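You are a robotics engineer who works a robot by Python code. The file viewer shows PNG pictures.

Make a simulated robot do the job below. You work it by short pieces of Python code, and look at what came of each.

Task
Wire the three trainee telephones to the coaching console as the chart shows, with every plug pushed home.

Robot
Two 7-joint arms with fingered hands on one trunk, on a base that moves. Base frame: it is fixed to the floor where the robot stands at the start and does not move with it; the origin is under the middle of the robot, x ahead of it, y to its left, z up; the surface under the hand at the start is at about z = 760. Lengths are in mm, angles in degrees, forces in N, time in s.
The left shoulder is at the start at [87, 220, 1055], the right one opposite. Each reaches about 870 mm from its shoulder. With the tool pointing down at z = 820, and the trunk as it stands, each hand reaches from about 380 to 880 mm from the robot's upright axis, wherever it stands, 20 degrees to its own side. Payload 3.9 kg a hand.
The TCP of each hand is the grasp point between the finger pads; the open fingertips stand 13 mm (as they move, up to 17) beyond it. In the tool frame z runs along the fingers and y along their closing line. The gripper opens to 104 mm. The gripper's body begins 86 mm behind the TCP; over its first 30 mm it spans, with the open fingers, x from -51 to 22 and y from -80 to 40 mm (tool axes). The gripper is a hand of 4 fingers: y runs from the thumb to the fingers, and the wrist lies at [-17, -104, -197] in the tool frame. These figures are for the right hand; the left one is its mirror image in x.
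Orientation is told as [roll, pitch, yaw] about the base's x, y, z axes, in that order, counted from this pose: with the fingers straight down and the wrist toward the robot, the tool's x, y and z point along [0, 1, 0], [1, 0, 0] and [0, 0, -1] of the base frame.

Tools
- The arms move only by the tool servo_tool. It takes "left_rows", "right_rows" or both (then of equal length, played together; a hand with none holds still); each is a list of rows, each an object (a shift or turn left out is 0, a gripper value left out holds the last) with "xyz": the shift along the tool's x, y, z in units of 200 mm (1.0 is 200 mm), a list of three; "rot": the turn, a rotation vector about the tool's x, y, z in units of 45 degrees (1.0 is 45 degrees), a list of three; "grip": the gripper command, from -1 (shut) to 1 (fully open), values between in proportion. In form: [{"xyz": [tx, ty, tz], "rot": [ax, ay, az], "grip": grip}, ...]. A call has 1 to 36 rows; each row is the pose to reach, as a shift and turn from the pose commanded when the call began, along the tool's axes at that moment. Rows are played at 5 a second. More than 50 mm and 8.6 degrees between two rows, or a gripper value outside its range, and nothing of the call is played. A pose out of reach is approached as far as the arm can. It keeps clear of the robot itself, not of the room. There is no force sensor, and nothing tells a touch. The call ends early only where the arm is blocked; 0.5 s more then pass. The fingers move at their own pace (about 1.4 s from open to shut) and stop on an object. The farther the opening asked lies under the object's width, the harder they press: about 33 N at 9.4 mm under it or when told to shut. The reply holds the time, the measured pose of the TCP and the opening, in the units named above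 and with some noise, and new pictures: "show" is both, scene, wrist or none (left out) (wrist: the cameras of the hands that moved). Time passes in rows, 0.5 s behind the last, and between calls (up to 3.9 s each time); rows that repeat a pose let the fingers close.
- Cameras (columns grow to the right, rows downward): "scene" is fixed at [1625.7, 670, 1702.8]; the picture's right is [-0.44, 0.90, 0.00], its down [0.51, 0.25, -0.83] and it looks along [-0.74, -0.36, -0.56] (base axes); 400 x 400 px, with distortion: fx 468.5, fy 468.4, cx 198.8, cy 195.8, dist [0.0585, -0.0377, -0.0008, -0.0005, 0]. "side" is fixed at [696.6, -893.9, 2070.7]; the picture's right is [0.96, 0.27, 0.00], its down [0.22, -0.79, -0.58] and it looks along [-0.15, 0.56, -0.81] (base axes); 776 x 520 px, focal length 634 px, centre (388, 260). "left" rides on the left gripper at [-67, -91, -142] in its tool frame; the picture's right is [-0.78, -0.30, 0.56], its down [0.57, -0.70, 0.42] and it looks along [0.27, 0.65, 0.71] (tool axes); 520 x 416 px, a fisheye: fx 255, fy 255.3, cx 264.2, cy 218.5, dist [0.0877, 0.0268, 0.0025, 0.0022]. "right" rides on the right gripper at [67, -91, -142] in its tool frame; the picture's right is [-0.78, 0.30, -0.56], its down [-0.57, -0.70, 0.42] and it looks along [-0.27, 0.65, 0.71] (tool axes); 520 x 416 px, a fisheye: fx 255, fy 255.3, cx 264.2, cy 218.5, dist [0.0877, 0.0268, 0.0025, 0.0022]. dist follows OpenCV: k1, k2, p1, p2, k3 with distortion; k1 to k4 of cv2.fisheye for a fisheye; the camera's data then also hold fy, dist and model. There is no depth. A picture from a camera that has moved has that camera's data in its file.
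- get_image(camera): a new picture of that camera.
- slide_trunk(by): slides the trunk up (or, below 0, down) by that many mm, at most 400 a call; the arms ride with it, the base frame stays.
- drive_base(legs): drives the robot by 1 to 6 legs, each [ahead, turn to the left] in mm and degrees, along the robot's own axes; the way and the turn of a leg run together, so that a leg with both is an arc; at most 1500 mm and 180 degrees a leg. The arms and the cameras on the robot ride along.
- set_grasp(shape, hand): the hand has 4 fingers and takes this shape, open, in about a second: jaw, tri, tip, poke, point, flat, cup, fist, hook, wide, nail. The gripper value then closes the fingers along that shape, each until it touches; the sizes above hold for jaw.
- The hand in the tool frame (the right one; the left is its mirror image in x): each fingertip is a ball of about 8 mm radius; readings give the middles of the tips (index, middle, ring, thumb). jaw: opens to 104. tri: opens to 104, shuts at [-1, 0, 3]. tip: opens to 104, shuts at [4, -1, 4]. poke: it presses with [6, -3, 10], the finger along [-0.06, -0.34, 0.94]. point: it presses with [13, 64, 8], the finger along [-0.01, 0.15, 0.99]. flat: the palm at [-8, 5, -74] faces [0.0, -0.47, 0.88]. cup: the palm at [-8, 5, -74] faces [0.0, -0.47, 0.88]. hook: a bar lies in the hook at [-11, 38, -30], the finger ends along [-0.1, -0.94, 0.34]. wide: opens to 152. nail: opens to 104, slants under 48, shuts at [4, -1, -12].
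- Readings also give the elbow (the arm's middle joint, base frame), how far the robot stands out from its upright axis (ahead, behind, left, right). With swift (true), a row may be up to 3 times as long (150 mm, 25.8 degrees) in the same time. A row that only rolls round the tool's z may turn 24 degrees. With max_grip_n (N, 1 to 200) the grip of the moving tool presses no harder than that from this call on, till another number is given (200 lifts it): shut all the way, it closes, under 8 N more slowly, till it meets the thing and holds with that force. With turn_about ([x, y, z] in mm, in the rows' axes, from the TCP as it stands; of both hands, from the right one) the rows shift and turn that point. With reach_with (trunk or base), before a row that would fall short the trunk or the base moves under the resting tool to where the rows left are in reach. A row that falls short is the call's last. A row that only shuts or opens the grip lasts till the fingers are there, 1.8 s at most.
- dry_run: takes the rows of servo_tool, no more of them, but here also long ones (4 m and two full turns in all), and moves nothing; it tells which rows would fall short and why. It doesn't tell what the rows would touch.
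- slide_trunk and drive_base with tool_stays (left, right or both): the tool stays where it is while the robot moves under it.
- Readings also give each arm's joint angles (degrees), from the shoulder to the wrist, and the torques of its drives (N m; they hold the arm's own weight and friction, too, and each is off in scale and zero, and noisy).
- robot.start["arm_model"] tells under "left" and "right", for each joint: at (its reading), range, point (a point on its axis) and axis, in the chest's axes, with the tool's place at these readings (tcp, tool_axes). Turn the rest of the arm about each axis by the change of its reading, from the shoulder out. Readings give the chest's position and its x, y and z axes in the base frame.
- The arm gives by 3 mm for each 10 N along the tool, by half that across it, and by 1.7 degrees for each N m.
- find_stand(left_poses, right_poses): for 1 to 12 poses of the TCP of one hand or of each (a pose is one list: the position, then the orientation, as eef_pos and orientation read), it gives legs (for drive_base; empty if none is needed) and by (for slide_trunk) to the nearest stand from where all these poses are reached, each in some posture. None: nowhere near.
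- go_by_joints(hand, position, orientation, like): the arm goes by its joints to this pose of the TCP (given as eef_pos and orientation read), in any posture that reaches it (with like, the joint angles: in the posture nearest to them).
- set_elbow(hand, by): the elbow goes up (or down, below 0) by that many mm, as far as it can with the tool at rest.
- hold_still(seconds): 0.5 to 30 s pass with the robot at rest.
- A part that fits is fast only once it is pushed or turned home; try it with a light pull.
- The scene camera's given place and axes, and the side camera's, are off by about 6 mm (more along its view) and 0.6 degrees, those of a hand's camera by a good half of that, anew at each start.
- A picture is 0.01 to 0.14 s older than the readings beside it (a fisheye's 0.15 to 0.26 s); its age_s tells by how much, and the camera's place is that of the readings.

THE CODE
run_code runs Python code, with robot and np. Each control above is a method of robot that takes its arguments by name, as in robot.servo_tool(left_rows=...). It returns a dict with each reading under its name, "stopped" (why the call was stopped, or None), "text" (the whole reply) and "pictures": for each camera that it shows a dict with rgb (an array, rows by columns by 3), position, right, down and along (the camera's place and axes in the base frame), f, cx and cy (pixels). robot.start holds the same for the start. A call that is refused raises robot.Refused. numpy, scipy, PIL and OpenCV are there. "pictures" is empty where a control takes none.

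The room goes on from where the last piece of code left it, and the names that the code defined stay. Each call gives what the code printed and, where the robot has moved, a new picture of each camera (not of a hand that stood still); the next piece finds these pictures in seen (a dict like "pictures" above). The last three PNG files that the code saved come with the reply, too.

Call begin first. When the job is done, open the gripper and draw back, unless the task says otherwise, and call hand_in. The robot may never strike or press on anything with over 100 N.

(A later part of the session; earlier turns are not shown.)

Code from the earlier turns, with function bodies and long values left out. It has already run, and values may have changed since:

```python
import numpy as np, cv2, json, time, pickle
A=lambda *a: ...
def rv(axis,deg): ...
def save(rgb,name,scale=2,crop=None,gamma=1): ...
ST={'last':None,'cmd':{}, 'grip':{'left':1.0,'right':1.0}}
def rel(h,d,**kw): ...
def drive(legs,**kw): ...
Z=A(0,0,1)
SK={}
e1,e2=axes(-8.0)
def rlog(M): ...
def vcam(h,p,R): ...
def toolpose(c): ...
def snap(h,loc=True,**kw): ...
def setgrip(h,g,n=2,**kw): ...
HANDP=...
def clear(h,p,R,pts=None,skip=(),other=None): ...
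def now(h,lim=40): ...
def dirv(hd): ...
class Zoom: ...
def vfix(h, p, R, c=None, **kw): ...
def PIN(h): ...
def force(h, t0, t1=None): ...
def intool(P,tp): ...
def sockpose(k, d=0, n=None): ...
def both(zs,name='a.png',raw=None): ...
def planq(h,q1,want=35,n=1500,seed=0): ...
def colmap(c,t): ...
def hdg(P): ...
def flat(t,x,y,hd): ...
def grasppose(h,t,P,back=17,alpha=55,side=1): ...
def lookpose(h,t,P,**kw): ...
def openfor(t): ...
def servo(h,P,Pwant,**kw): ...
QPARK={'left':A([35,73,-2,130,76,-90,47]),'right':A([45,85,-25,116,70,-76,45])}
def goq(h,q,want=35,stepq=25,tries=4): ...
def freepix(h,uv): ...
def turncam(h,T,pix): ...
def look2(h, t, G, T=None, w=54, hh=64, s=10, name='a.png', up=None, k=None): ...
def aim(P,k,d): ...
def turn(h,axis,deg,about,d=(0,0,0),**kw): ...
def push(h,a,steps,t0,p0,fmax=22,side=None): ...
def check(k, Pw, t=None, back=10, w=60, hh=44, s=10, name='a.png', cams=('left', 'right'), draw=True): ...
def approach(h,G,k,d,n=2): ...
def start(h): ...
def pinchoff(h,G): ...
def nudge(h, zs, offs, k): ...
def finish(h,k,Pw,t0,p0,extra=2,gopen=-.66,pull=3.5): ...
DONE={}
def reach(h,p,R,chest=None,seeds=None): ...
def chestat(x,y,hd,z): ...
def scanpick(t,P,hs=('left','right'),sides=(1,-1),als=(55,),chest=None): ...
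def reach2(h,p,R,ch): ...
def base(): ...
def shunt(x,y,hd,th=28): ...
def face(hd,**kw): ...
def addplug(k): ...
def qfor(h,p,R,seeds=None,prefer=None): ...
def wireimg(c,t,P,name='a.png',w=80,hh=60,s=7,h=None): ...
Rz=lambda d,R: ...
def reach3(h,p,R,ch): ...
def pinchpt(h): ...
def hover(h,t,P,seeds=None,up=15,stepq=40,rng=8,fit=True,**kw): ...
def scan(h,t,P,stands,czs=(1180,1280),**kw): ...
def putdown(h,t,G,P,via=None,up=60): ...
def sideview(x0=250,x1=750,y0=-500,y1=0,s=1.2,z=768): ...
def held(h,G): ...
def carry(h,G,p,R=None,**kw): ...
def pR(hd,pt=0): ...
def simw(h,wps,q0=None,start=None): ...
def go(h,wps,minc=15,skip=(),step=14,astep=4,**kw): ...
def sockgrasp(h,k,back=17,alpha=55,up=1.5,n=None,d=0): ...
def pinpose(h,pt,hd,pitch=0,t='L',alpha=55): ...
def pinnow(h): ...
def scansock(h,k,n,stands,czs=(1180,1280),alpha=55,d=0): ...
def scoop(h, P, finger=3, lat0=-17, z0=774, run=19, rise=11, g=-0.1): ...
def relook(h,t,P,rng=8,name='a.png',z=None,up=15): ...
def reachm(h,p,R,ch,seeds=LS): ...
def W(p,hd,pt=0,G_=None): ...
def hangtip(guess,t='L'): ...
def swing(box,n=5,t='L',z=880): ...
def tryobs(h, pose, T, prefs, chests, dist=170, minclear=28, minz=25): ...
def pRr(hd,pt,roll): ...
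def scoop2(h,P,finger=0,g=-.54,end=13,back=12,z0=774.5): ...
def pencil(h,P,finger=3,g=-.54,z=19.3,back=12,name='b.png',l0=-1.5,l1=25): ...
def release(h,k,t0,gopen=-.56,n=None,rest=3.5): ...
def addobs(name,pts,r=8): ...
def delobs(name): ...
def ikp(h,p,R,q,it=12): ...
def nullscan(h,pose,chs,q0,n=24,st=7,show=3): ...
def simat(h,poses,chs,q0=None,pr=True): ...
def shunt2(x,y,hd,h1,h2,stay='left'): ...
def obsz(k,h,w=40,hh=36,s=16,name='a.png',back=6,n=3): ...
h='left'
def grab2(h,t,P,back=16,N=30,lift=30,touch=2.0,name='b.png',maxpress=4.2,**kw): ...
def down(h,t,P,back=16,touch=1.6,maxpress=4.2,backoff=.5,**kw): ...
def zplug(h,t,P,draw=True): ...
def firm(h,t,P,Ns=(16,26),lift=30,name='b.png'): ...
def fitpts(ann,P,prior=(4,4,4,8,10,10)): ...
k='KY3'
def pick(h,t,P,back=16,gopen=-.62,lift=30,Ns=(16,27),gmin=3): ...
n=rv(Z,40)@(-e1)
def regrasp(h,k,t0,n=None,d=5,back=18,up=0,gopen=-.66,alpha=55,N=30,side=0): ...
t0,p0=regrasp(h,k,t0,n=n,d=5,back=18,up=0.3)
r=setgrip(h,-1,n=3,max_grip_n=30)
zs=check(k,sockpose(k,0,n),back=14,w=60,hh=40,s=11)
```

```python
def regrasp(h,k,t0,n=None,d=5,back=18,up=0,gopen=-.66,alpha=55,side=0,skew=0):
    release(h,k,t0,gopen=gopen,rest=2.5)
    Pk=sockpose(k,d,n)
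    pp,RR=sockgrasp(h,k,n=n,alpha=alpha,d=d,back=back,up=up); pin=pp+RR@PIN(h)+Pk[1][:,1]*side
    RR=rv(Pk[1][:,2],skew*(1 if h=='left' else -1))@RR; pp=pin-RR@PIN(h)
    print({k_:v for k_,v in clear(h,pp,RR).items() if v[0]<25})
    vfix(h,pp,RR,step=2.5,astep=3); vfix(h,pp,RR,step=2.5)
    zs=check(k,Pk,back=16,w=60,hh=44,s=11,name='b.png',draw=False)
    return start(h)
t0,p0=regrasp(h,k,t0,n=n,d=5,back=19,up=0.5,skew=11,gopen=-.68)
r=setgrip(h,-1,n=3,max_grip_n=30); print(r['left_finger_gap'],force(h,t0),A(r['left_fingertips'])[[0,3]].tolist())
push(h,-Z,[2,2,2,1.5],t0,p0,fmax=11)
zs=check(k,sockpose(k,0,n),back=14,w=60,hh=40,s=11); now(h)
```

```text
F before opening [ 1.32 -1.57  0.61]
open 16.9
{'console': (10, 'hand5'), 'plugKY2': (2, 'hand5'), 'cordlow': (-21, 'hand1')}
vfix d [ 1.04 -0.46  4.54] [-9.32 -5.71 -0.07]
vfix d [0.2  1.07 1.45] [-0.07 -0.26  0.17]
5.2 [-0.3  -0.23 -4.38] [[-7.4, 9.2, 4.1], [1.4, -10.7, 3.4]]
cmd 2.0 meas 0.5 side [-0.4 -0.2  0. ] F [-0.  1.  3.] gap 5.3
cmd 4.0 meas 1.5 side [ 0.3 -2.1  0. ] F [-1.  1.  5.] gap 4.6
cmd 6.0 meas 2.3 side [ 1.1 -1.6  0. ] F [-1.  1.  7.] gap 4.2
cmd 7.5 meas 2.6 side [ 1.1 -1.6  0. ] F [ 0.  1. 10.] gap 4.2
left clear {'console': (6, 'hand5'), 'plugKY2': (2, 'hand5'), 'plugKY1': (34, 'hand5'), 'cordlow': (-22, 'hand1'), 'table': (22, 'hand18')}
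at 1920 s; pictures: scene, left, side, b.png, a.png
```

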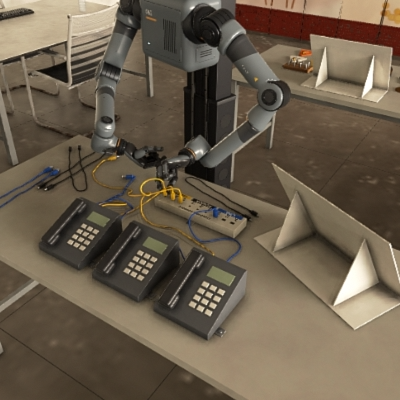

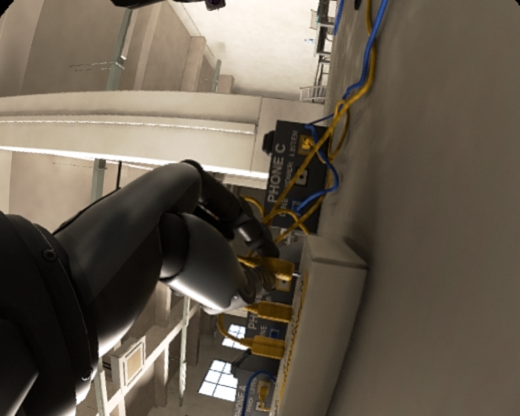

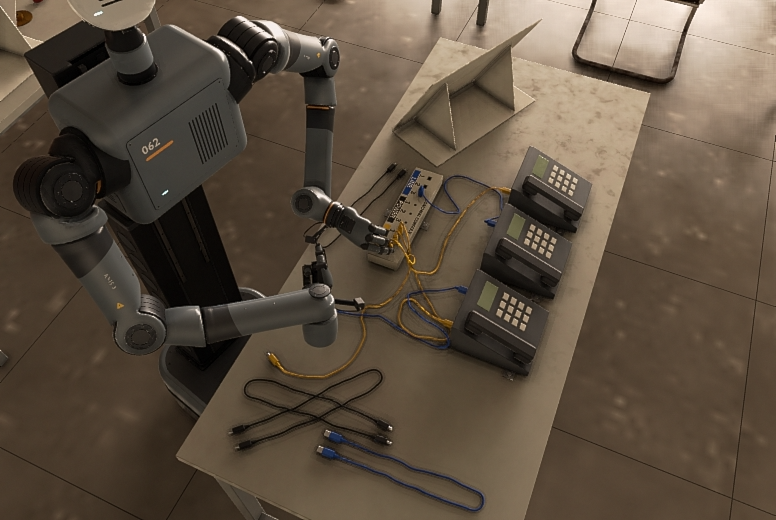

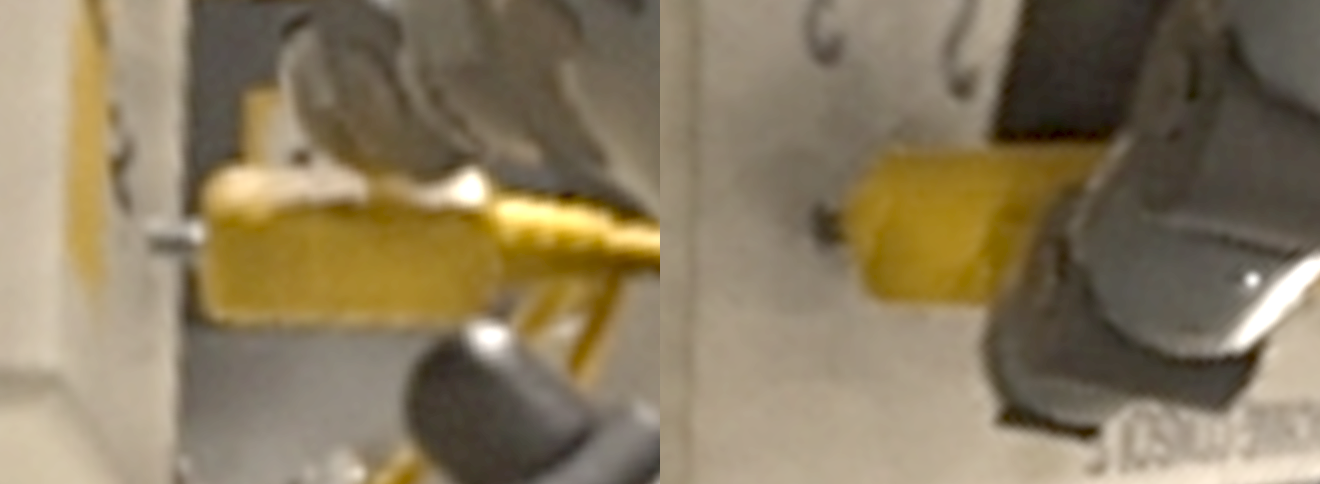

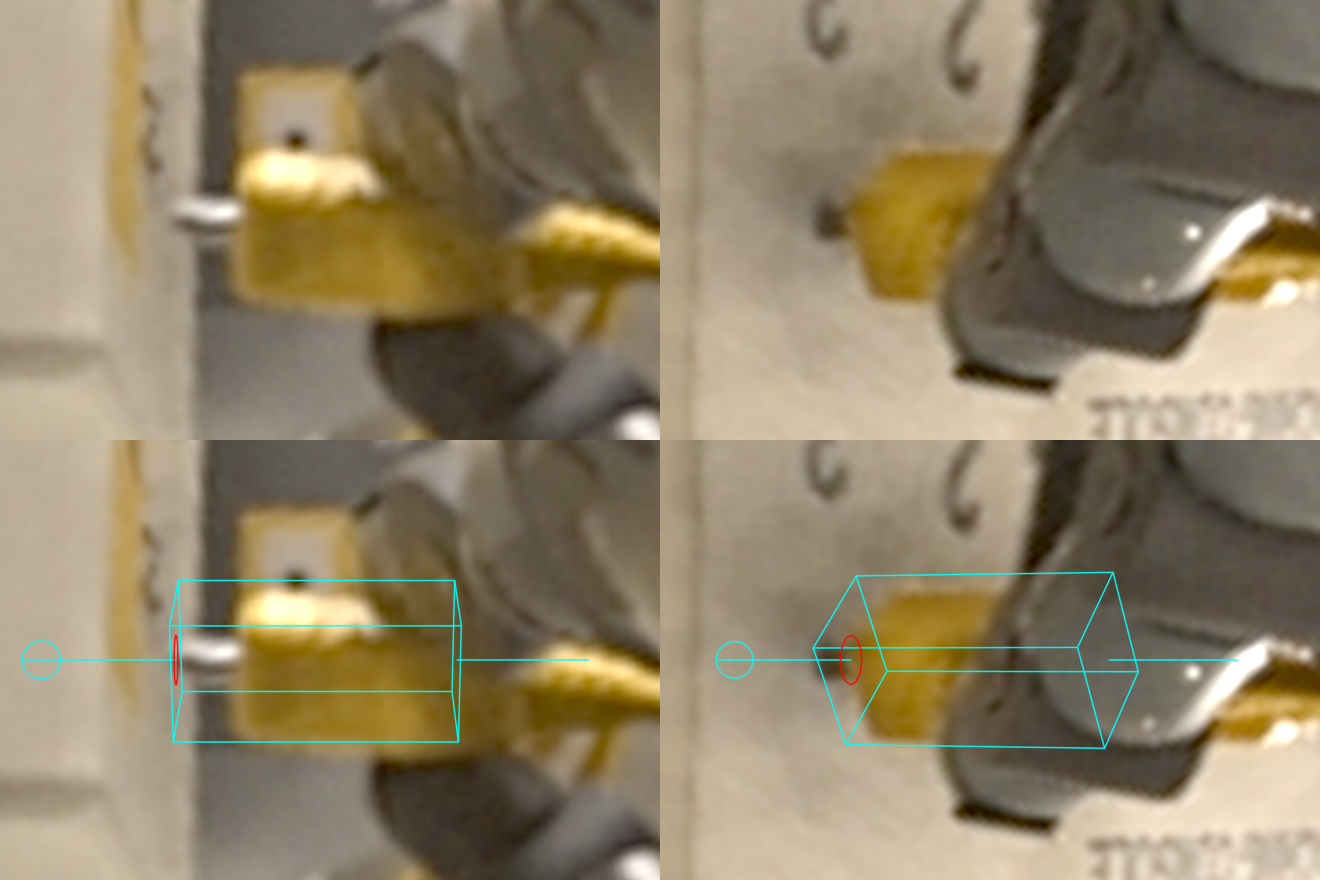

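```python
nudge(h,zs,[19,4],k); print(force(h,t0))
push(h,-Z,[1.3,1.3,1.3,1.3],t0,p0,fmax=16)
robot.hold_still(seconds=.6); print(force(h,t0))
zs=check(k,sockpose(k,0,n),back=14,w=60,hh=40,s=11); now(h)
```

```text
nudge [-0.21  1.72  0.  ]
[-0.7   0.81 11.41]
cmd 8.8 meas 3.2 side [ 0.2 -1.   0. ] F [-1.  1. 12.] gap 3.7
cmd 10.1 meas 3.1 side [-1.1 -1.   0. ] F [-0.  1. 13.] gap 3.7
cmd 11.4 meas 6.5 side [-0.1 -0.6  0. ] F [-0.  1. 10.] gap 3.8
cmd 12.7 meas 6.7 side [-0.2 -0.6  0. ] F [-2.  2. 13.] gap 4.4
[-1.63  1.73 12.51]
left clear {'console': (2, 'hand5'), 'plugKY2': (1, 'hand5'), 'plugKY1': (33, 'hand5'), 'cordlow': (-20, 'hand0'), 'table': (18, 'hand18')}
at 1924 s; pictures: scene, left, side, a.png
```

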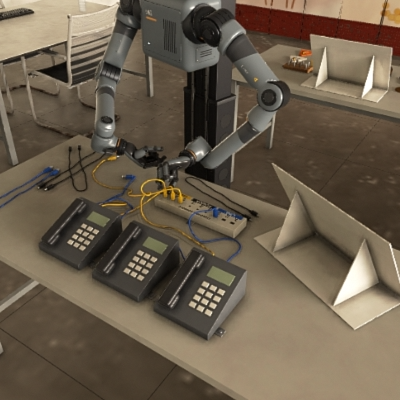

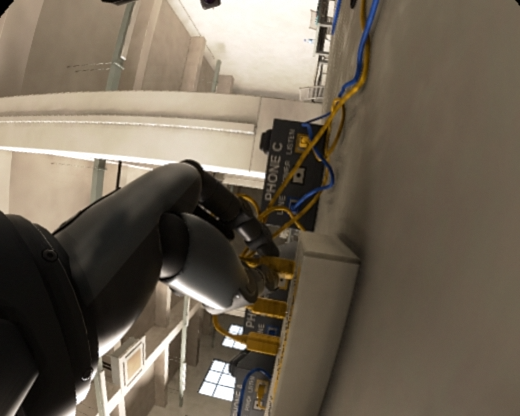

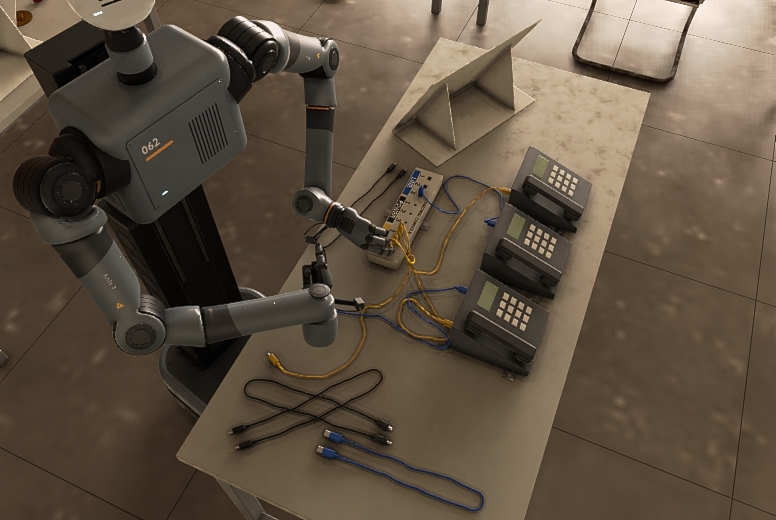

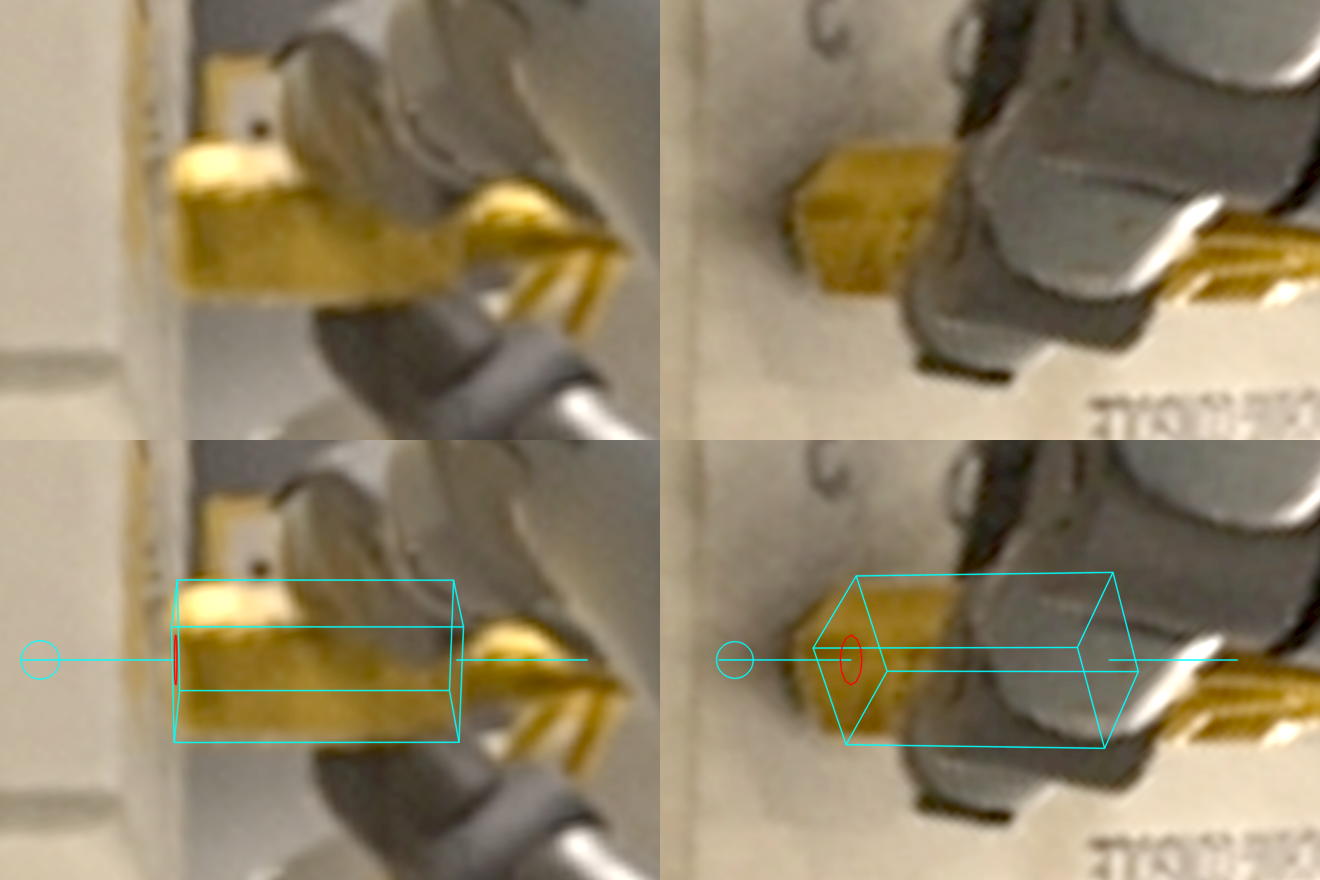

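```python
push(h,-Z,[1.2],t0,p0,fmax=16)
release(h,k,t0,gopen=-.68)
rel(h,n*26+Z*2,step=5,quiet=True)
c=snap(h)
zs=[Zoom(c,SK[k_]+Z*18,w=36,h=56,s=11,up=Z) for k_ in ('KY1','KY2','KY3')]; both(zs)
rel(h,n*15+Z*50,step=10,quiet=True)
DONE['KY3']='Y3'; addplug('KY3')
c=snap('right'); save(c['rgb'],'b.png',2,gamma=.7)
```

```text
cmd 13.9 meas 6.7 side [-0.4 -0.7  0. ] F [-0.  3. 13.] gap 4.2
F before opening [-0.74  1.97  2.44]
open 15.9
loc left ['AP', 'BL'] shift [0.06 0.02 0.1 ] [ 0.   -0.01 -0.07] rms 0.04
no sockets seen
at 1932 s; pictures: scene, left, side, a.png, b.png
```

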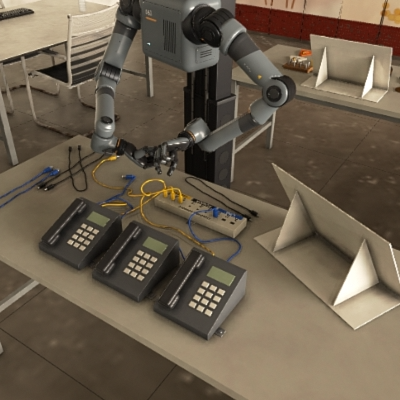

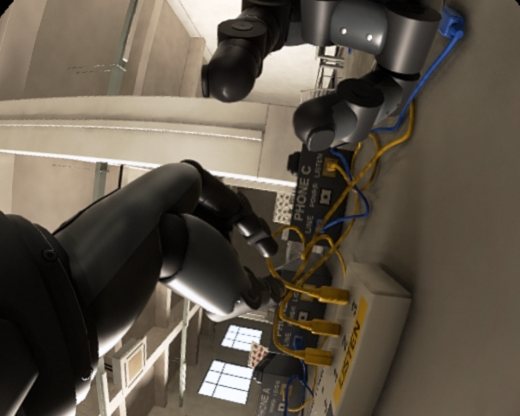

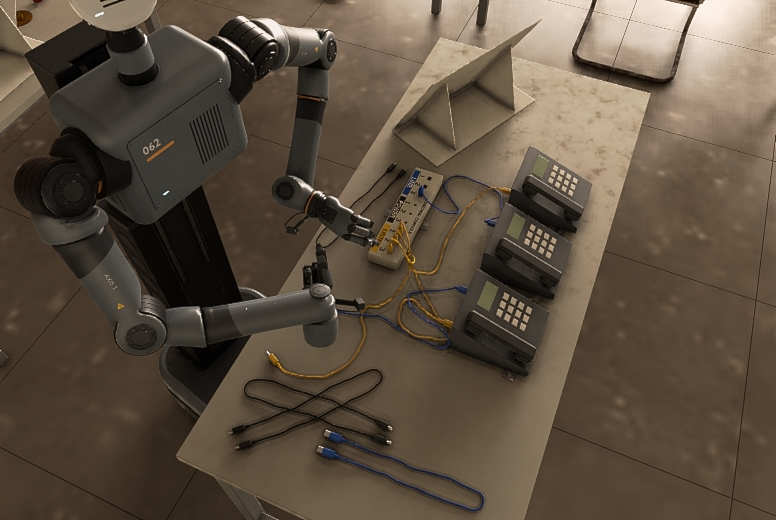

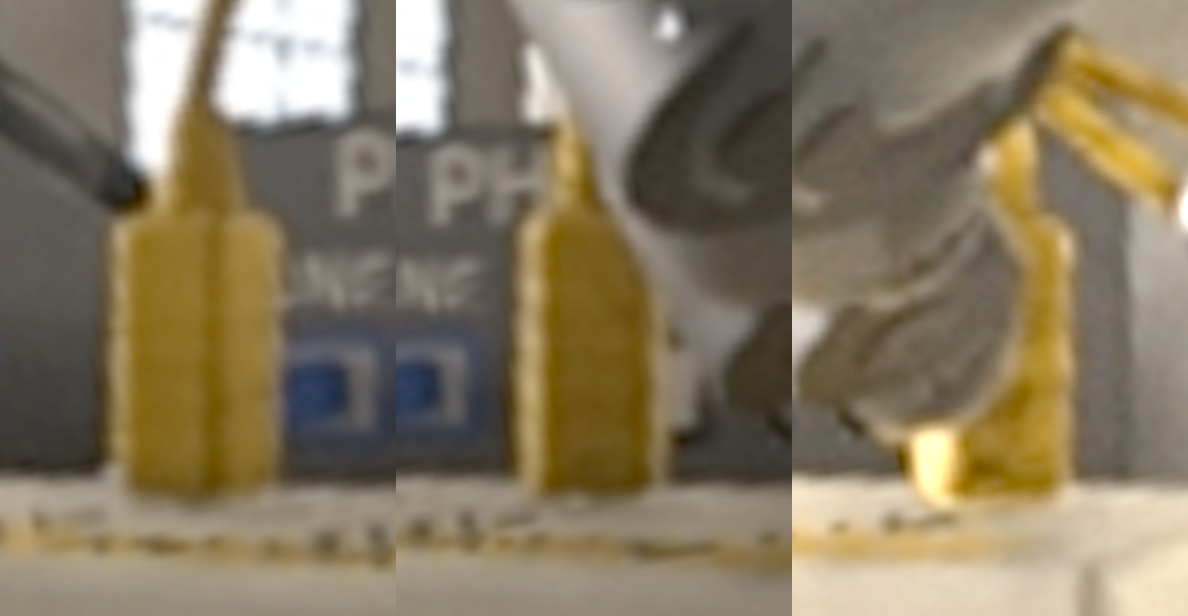

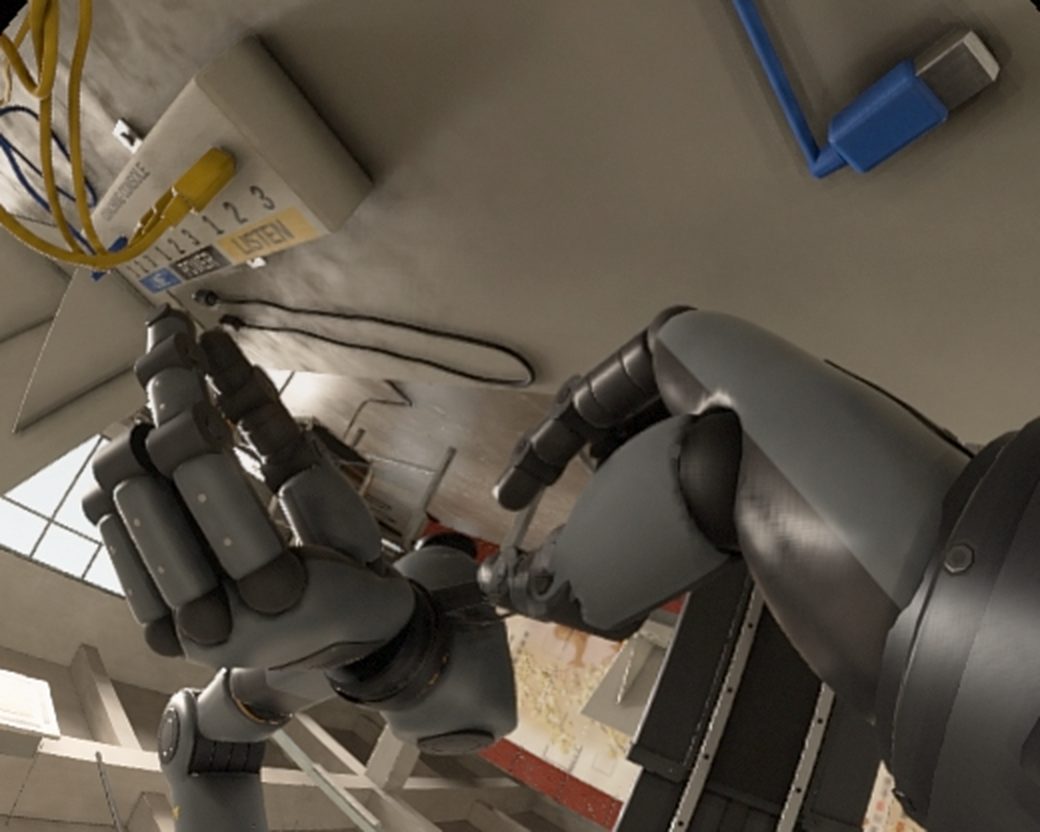

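```python
pr_,Rr_=ST['cmd']['right']; now('right')
go('right',[(pr_+A(0,-80,15),Rr_),(pr_+A(0,-150,110),Rr_)],quiet=True,step=20,skip=('cordlow','other'))
goq('right',QPARK['right']); delobs('cordlow')
def skewgrasp(h,k,n=None,d=0,back=17,alpha=55,skew=0,up=1.5):
    Pk=sockpose(k,d,n); pp,RR=sockgrasp(h,k,n=n,alpha=alpha,d=d,back=back,up=up); pin=pp+RR@PIN(h)
    RR=rv(Pk[1][:,2],skew*(1 if h=='left' else -1))@RR; return pin-RR@PIN(h),RR
for k_ in ('KL2','KL1'):
    for h_ in ('left','right'):
        for sk in (0,6):
            ps=skewgrasp(h_,k_,-e1,skew=sk); print(k_,h_,sk,{a:v for a,v in clear(h_,*ps).items() if v[0]<35 and a!='other'},np.round(vcam(h_,*ps)['position']))
ps=skewgrasp('right','KL2',-e1,d=12)
keep=ST['last']; r=dict(keep); r['right_joint angles']=[-17,36,-33,95,-38,22,0]; ST['last']=r
try: o=tryobs('right',ps,SK['KL2']+Z*14,[(-.65,.65,.35),(.1,.8,.55),(.5,-.5,.6)],[(10,30,10,1280),(10,130,5,1280)],minclear=25,minz=30)
finally: ST['last']=keep
```

```text
right clear {'table': (36, 'hand4'), 'other': (37, 'hand5/hand14')}
sim right err 0 margin 32 [ 34.  44. -55. 101. 125. -83.  92.] {}
goq vias 0 clear 35
right t 1939.0 pos [ 433.8 -667.6 1243.2] rpy [ -0.3  -3.8 -24.7] gap 15.2 err [ 0.38  0.78 -1.42] [-0.01  0.02  0.18] 
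   q [ 43.9  83.7 -22.9 116.   69.4 -77.3  44.4] elbow [  -5.4 -666.9 1302.7] stopped None
right clear {}
KL2 left 0 {'chart': (11, 'hand17'), 'console': (7, 'hand5'), 'plugKL3': (-9, 'hand1')} [329. 327. 823.]
KL2 left 6 {'chart': (1, 'hand17'), 'console': (5, 'hand5'), 'plugKL3': (-9, 'hand1'), 'table': (29, 'hand18')} [329. 328. 815.]
KL2 right 0 {'console': (7, 'hand5'), 'plugKL3': (-4, 'hand5')} [314. 177. 826.]
KL2 right 6 {'console': (5, 'hand5'), 'plugKL3': (-3, 'hand5'), 'table': (29, 'hand18')} [314. 176. 818.]
KL1 left 0 {'chart': (-11, 'hand17'), 'console': (7, 'hand5'), 'plugKL3': (8, 'hand2')} [333. 359. 823.]
KL1 left 6 {'chart': (-13, 'hand17'), 'console': (5, 'hand5'), 'plugKL3': (11, 'hand2'), 'table': (29, 'hand18')} [333. 360. 815.]
KL1 right 0 {'console': (7, 'hand5'), 'plugKL3': (17, 'hand6')} [319. 208. 826.]
KL1 right 6 {'console': (5, 'hand5'), 'plugKL3': (16, 'hand6'), 'table': (29, 'hand18')} [319. 207. 818.]
chest (10, 30, 10, 1280) worker err 141 margin 2 [-29. -21. -29.  79. -40.  -0. -58.]
chest (10, 130, 5, 1280) worker err 0 margin 29 [-10.   6. -44.  86. -80. -14.  27.]
obs left cost 6.4 q [-15.  77. -60. 121. -91. -71.  87.] cam [178. 363. 895.] d 349 dir [-0.89  0.39  0.25] pix [415.  72.] {'chart': (44, 'hand1')}
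obs left cost 7.7 q [ 27.  53. -65. 118.  -8. -43. -25.] cam [390. 323. 987.] d 225 dir [-0.44  0.42  0.79] pix [371.  79.] {'chart': (43, 'hand18')}
obs left cost 4.9 q [  44.   19.  -63.   82.   17. -102.   86.] cam [ 563.  109. 1004.] d 241 dir [ 0.31 -0.5   0.81] pix [326. 354.] {'chart': (41, 'fore'), 'plugKL3': (25, 'hand6')}
at 1939 s; pictures: scene, right, side
```

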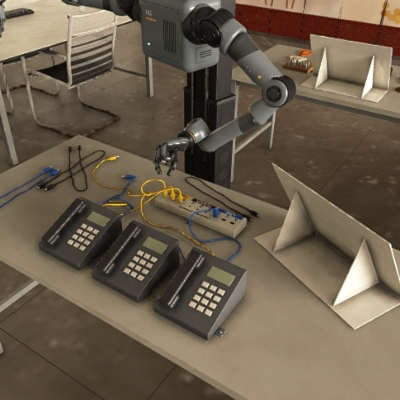

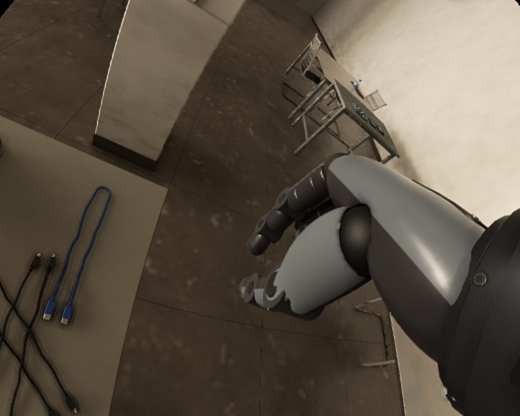

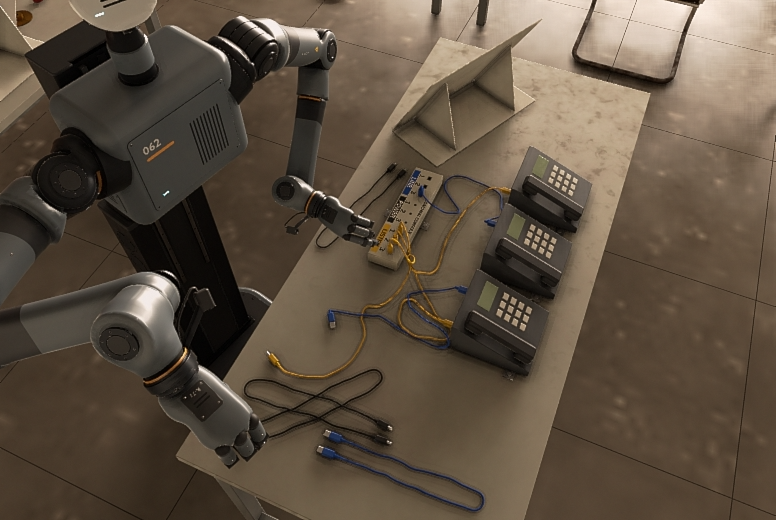

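```python
h='left'; t='L'
go(h,[(ST['cmd'][h][0]+A(0,-10,70),ST['cmd'][h][1])],quiet=True,step=20)
face(-38)
Pg=flat('L',376,-218,-70); pk,Rk=lookpose(h,t,Pg)
setgrip(h,openfor(t),max_grip_n=200)
q=qfor(h,pk+Z*110,Rk,seeds=[[-29,33,-21,115,-16,-45,111],[-26,16,-28,107,-19,-38,87]]); print(q)
print(simw(h,[(pk,Rk),grasppose(h,t,Pg),grasppose(h,t,flat('L',360,-230,-130)),grasppose(h,t,flat('L',360,-240,170))],q0=q,start=(pk+Z*110,Rk))[:3]); print(planq(h,q))
```

```text
sim left err 0 margin 17 [-22.  66. -57. 127. -76. -74.  74.] {'plugKY2': (30, 'hand5'), 'plugKY3': (26, 'hand5')}
base [4.6, -140.8, -38.0] None
qfor [-47.  37. -44. 140. -51. -72. 139.] margin 4
[-46.83  37.1  -44.21 139.74 -51.08 -72.31 139.19]
(array([ 39.36,  64.46, -96.77,  88.09, -25.84,  26.73, 111.84]), np.float64(4.583868829485075e-13), 9.278244504077094)
([array([-24.74,  61.16, -53.48, 129.49, -66.15, -72.77, 103.19]), array([-38.99,  46.68, -43.94, 133.4 , -56.2 , -69.56, 127.19]), array([-46.83,  37.1 , -44.21, 139.74, -51.08, -72.31, 139.19])], np.float64(-40.08073345971408))
at 1943 s; pictures: scene, right, left, side
```

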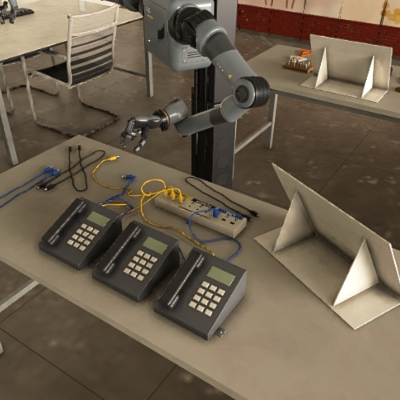

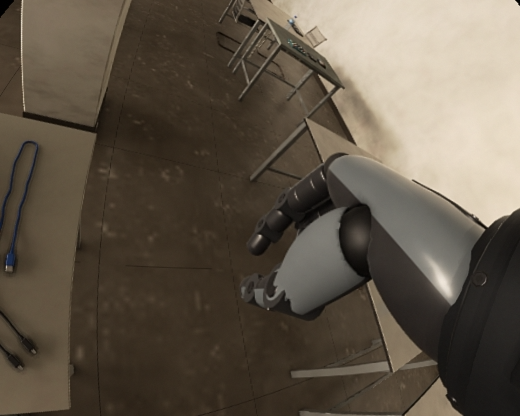

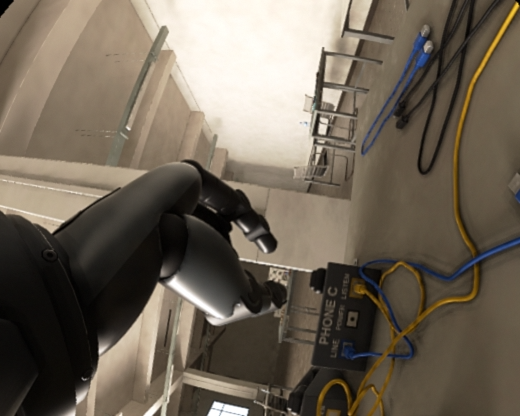

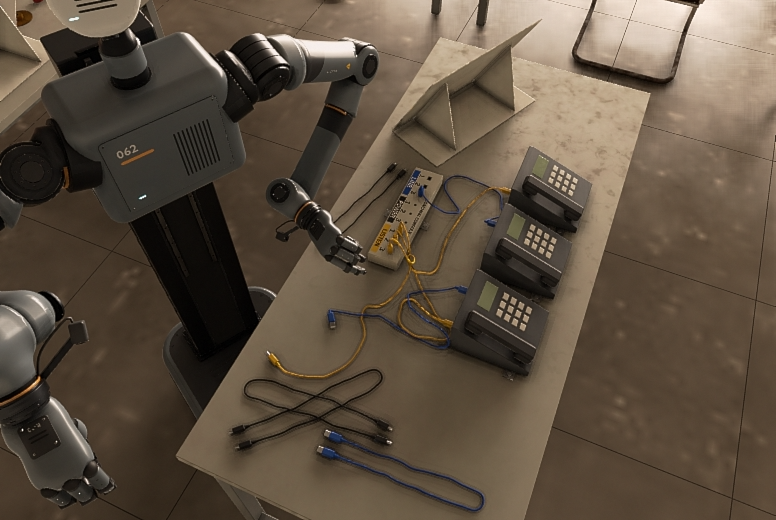

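```python
drive([[-90,0]]); now(h)
q=qfor(h,pk+Z*100,Rk,seeds=[[-29,33,-21,115,-16,-45,111],[-26,16,-28,107,-19,-38,87]]); print(q)
print(simw(h,[(pk,Rk),grasppose(h,t,Pg),grasppose(h,t,flat('L',360,-230,-130)),grasppose(h,t,flat('L',360,-240,170))],q0=q,start=(pk+Z*100,Rk))[:3])
go(h,[(pk+Z*100,Rk),(pk+Z*12,Rk)],step=20)
P,c=relook(h,t,Pg,rng=12,up=12); print(P[0],hdg(P))
```

```text
base [-68.2, -83.3, -37.6] None
left clear {}
qfor [-34.  20. -36. 131. -42. -73. 123.] margin 13
[-34.3   19.93 -36.42 130.99 -42.38 -72.55 122.55]
(array([  55.77,   53.69, -113.4 ,   73.45,   -2.06,   33.11,  102.07]), np.float64(3.9887111555510413e-13), 17.200048092852242)
sim left err 0 margin 13 [-32.  22. -37. 115. -45. -63. 135.] {}
left t 1951.5 pos [ 354.8 -159.1  817. ] rpy [-34.5   6.9  34.1] gap 22.7 err [ 0.53  0.54 -2.14] [ 0.05 -0.18 -0.2 ] 
   q [-28.4  28.  -40.3 115.6 -42.  -66.3 140.1] elbow [  95.6  215.2 1051. ] stopped None
loc left ['KP1', 'KP2', 'KP3', 'AL', 'AP', 'BP', 'BY', 'CP'] shift [-0.54 -1.56  0.85] [ 0.07 -0.12 -0.06] rms 0.04
flat fit [ 374.24 -221.9   -62.4 ] score 0.82
[ 374.47 -222.34  768.25] -62.399243521219205
at 1953 s; pictures: scene, right, left, side, a.png
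```

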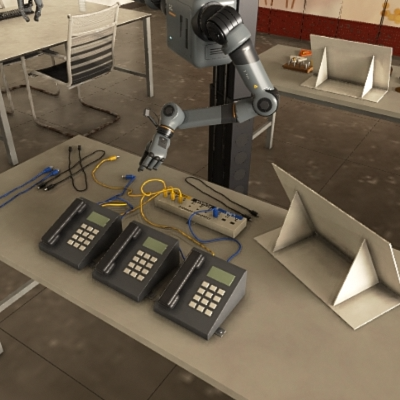

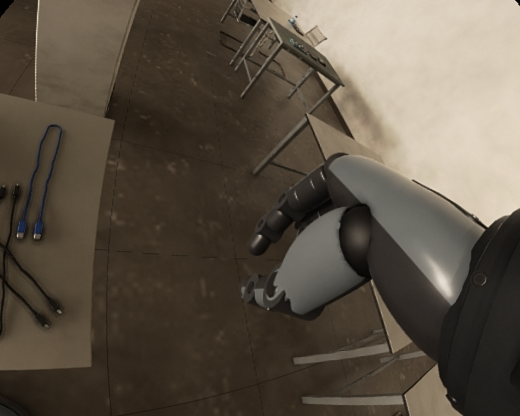

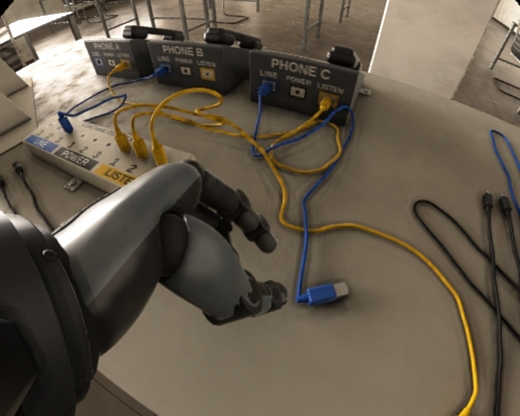

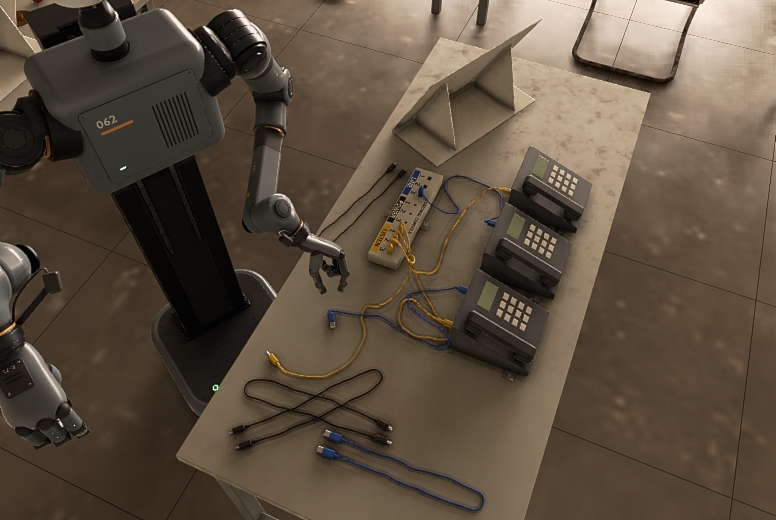

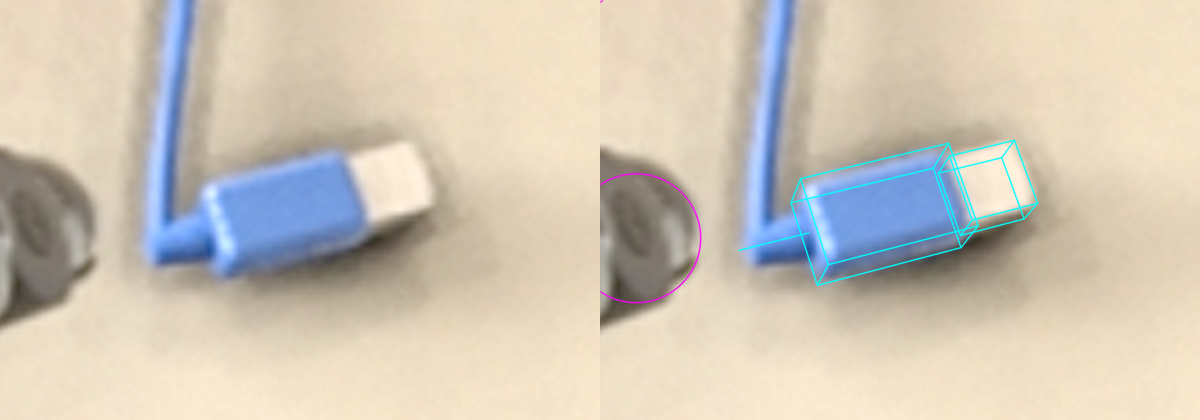

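```python
setgrip(h,-.58)
t0=down(h,t,P,back=13)
r=setgrip(h,-1,n=5,max_grip_n=8); print(r['left_finger_gap']); assert r['left_finger_gap']>5
G=intool(P,toolpose(snap(h,verbose=False)))
setgrip(h,-1,n=2,max_grip_n=14)
bt=P[0]-P[1][:,0]*34; print(bt)
def about(hd_,dz,sh=(0,0,0)): return W(bt+A(sh)+dirv(hd_)*34+Z*dz,hd_)
rel(h,Z*10,step=4,quiet=True)
go(h,[about(-90,22),about(-130,25,(0,-5,0)),about(-165,22,(0,-10,0)),about(-195,10,(3,-15,0))],step=12,astep=5)
print(ST['last']['left_finger_gap'])
vfix(h,*about(-195,1,(3,-15,0)),step=3)
setgrip(h,-.55,n=4,max_grip_n=200)
rel(h,Z*25,step=8,quiet=True)
Pg=flat('L',*(bt+A(3,-15,0)+dirv(165)*34)[:2],165)
P,c=relook(h,t,Pg,rng=8,up=15); print(P[0],hdg(P)); Ps1=P
```

```text
vfix d [ 10.53 -45.47 -25.12] [-0.29  0.07  7.64]
vfix d [  0.16   0.27 -15.93] [ 0.28 -0.03  0.09]
mean corr [ 1.61 -0.48 -0.89]
pressed 0.4 F [-0.05  0.63  2.96]
9.2
[ 358.72 -192.21  768.25]
sim left err 0 margin 31 [  56.   61. -114.   84.   -7.   31.  100.] {'table': (25, 'hand11')}
left t 1975.2 pos [ 345.2 -201.3  781.7] rpy [-34.4   6.9 -90.9] gap 7.1 err [-0.34  2.22 -1.04] [-0.03  0.08 -0.07] 
   q [  55.3   60.3 -114.4   83.4   -6.9   31.5   99.1] elbow [ 408.2   86.4 1219.5] stopped None
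7.1
vfix d [ 0.71 -2.2  -8.65] [-0.03  0.02  0.04]
no sockets seen
flat fit [ 328.81 -203.11  167.46] score 0.83
[ 328.33 -203.    768.25] 167.45536696481426
at 1982 s; pictures: scene, left, side, a.png
```

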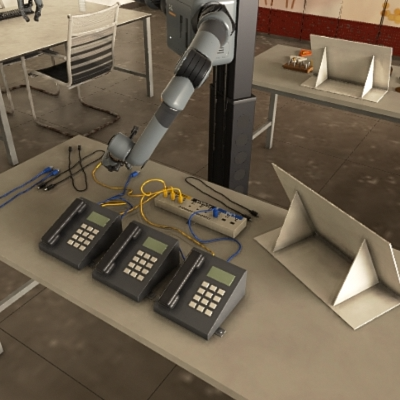

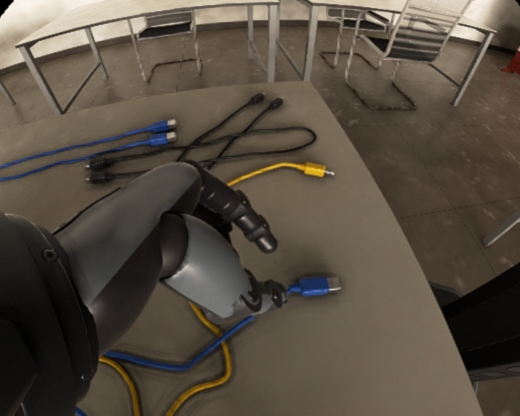

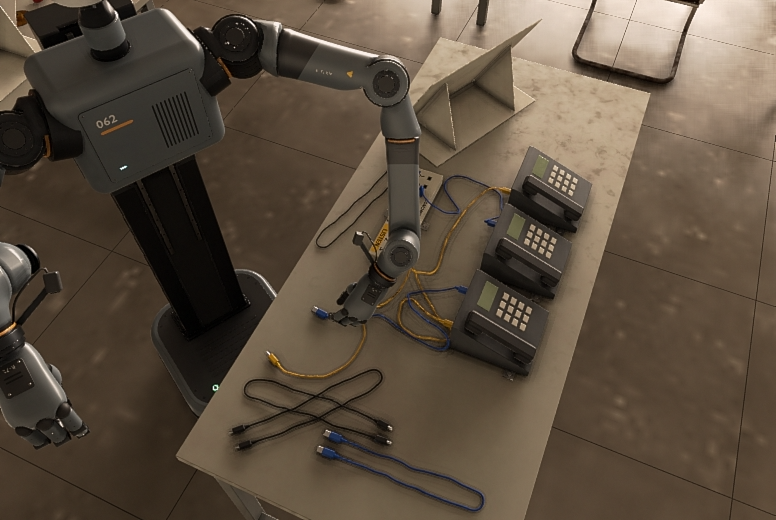

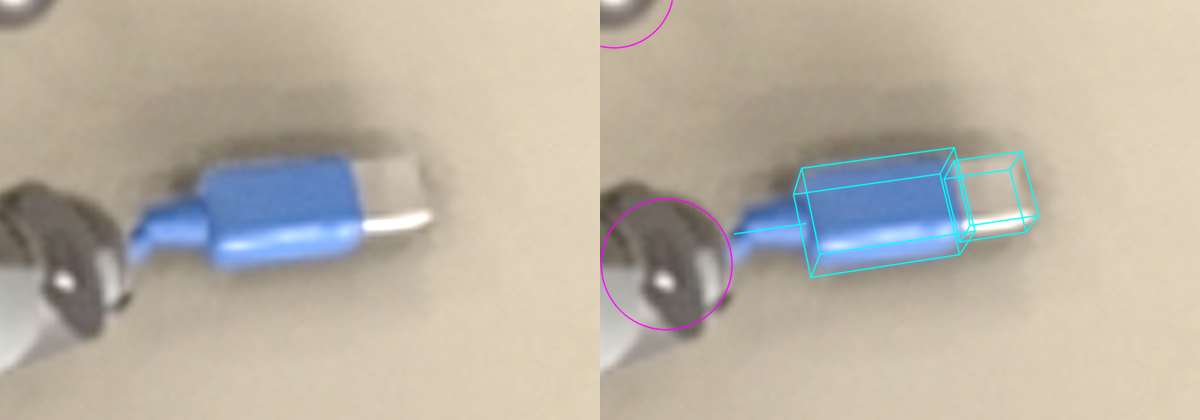

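```python
go(h,[(ST['cmd'][h][0]+A(0,0,160),ST['cmd'][h][1])],quiet=True,step=25)
print(np.round(HANDP))
pAL=[skewgrasp('left','AL',d=d_,back=16) for d_ in (30,-4)]
print({a:v for a,v in clear('left',*pAL[1]).items() if v[0]<60},np.round(vcam('left',*pAL[1])['position']))
for chs in [(10,130,-17,1250),(10,130,-5,1220),(10,200,-17,1220),(10,60,-5,1200),(10,130,-30,1250),(10,250,-10,1220)]:
    simat('left',pAL,chs,q0=[12,10,2,86,-31,-86,129])
keep=ST['last']; r=dict(keep); r['left_joint angles']=[12,10,2,86,-31,-86,129]; ST['last']=r
try: o=tryobs('left',skewgrasp('left','AL',d=12),SK['AL']-e1*14,[(-.4,-.85,.35)],[(10,130,-5,1220),(10,230,-5,1220)],minclear=25,minz=35)
finally: ST['last']=keep
save(sideview(230,820,-560,450,1.3),'b.png',1)
```

```text
sim left err 0 margin 34 [  69.   82. -103.   99.  -30.   46.  130.] {}
[[   8.   18.    4.    9.]
 [   9.   28.   -6.    9.]
 [  10.   37.  -28.   10.]
 [  12.   35.  -55.   10.]
 [  12.   33.  -80.   12.]
 [   0.  -18.    3.    9.]
 [   0.  -28.  -16.   10.]
 [   0.  -37.  -48.   13.]
 [   3.  -30.  -80.   18.]
 [ -11.   33.  -35.   10.]
 [ -11.    3.  -35.    9.]
 [ -33.   33.  -42.   10.]
 [ -32.    3.  -43.    9.]
 [ -37.   30.  -80.   13.]
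 [ -15.    0. -105.   35.]
 [ -17.  -35. -120.   38.]
 [ -17.  -70. -155.   42.]
 [ -17. -104. -197.   55.]
 [  67.  -91. -142.   26.]
 [  55. -105. -160.   26.]]
{'phoneA': (2, 'hand5'), 'hsA': (37, 'hand7'), 'plugKL3': (55, 'hand17'), 'plugAY': (41, 'hand7'), 'table': (44, 'hand11')} [694. 292. 972.]
(10, 130, -17, 1250) [(0, 32, 6), (0, 33, 11)] [ 15.  11.  -2.  71. -31. -76. 137.]
(10, 130, -5, 1220) [(0, 31, 2), (0, 31, 4)] [ 27.   9. -17.  64. -27. -79. 139.]
(10, 200, -17, 1220) [(0, 28, -5), (0, 29, -6)] [ 19.   7.  -7.  72. -34. -84. 139.]
(10, 60, -5, 1200) [(0, 35, 13), (0, 36, 19)] [ 24.  14. -11.  69. -24. -78. 132.]
(10, 130, -30, 1250) [(0, 33, 9), (0, 34, 18)] [  4.  12.  12.  81. -32. -76. 134.]
(10, 250, -10, 1220) [(0, 24, -16), (0, 24, -21)] [ 30.   2. -18.  59. -31. -85. 147.]
chest (10, 130, -5, 1220) worker err 0 margin 31 [ 23.   8. -16.  69. -28. -80. 138.]
obs right cost 3.2 q [ 50.   9. -51.  56.  17. -15.  -8.] cam [603. 118. 936.] d 304 dir [-0.37 -0.82  0.45] pix [111.  77.] {'phoneA': (39, 'hand0'), 'hsA': (29, 'hand1'), 'phoneB': (30, 'hand5'), 'hsB': (48, 'hand8')}
chest (10, 230, -5, 1220) worker err 0 margin 24 [ 29.   1. -23.  61. -30. -85. 146.]
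obs right cost 3.2 q [ 44.  23. -50.  72.  22. -21.  -6.] cam [588. 135. 949.] d 303 dir [-0.42 -0.76  0.49] pix [106.  87.] {'phoneA': (39, 'hand0'), 'hsA': (30, 'hand1'), 'phoneB': (30, 'hand5')}
at 1984 s; pictures: scene, left, side, b.png
```

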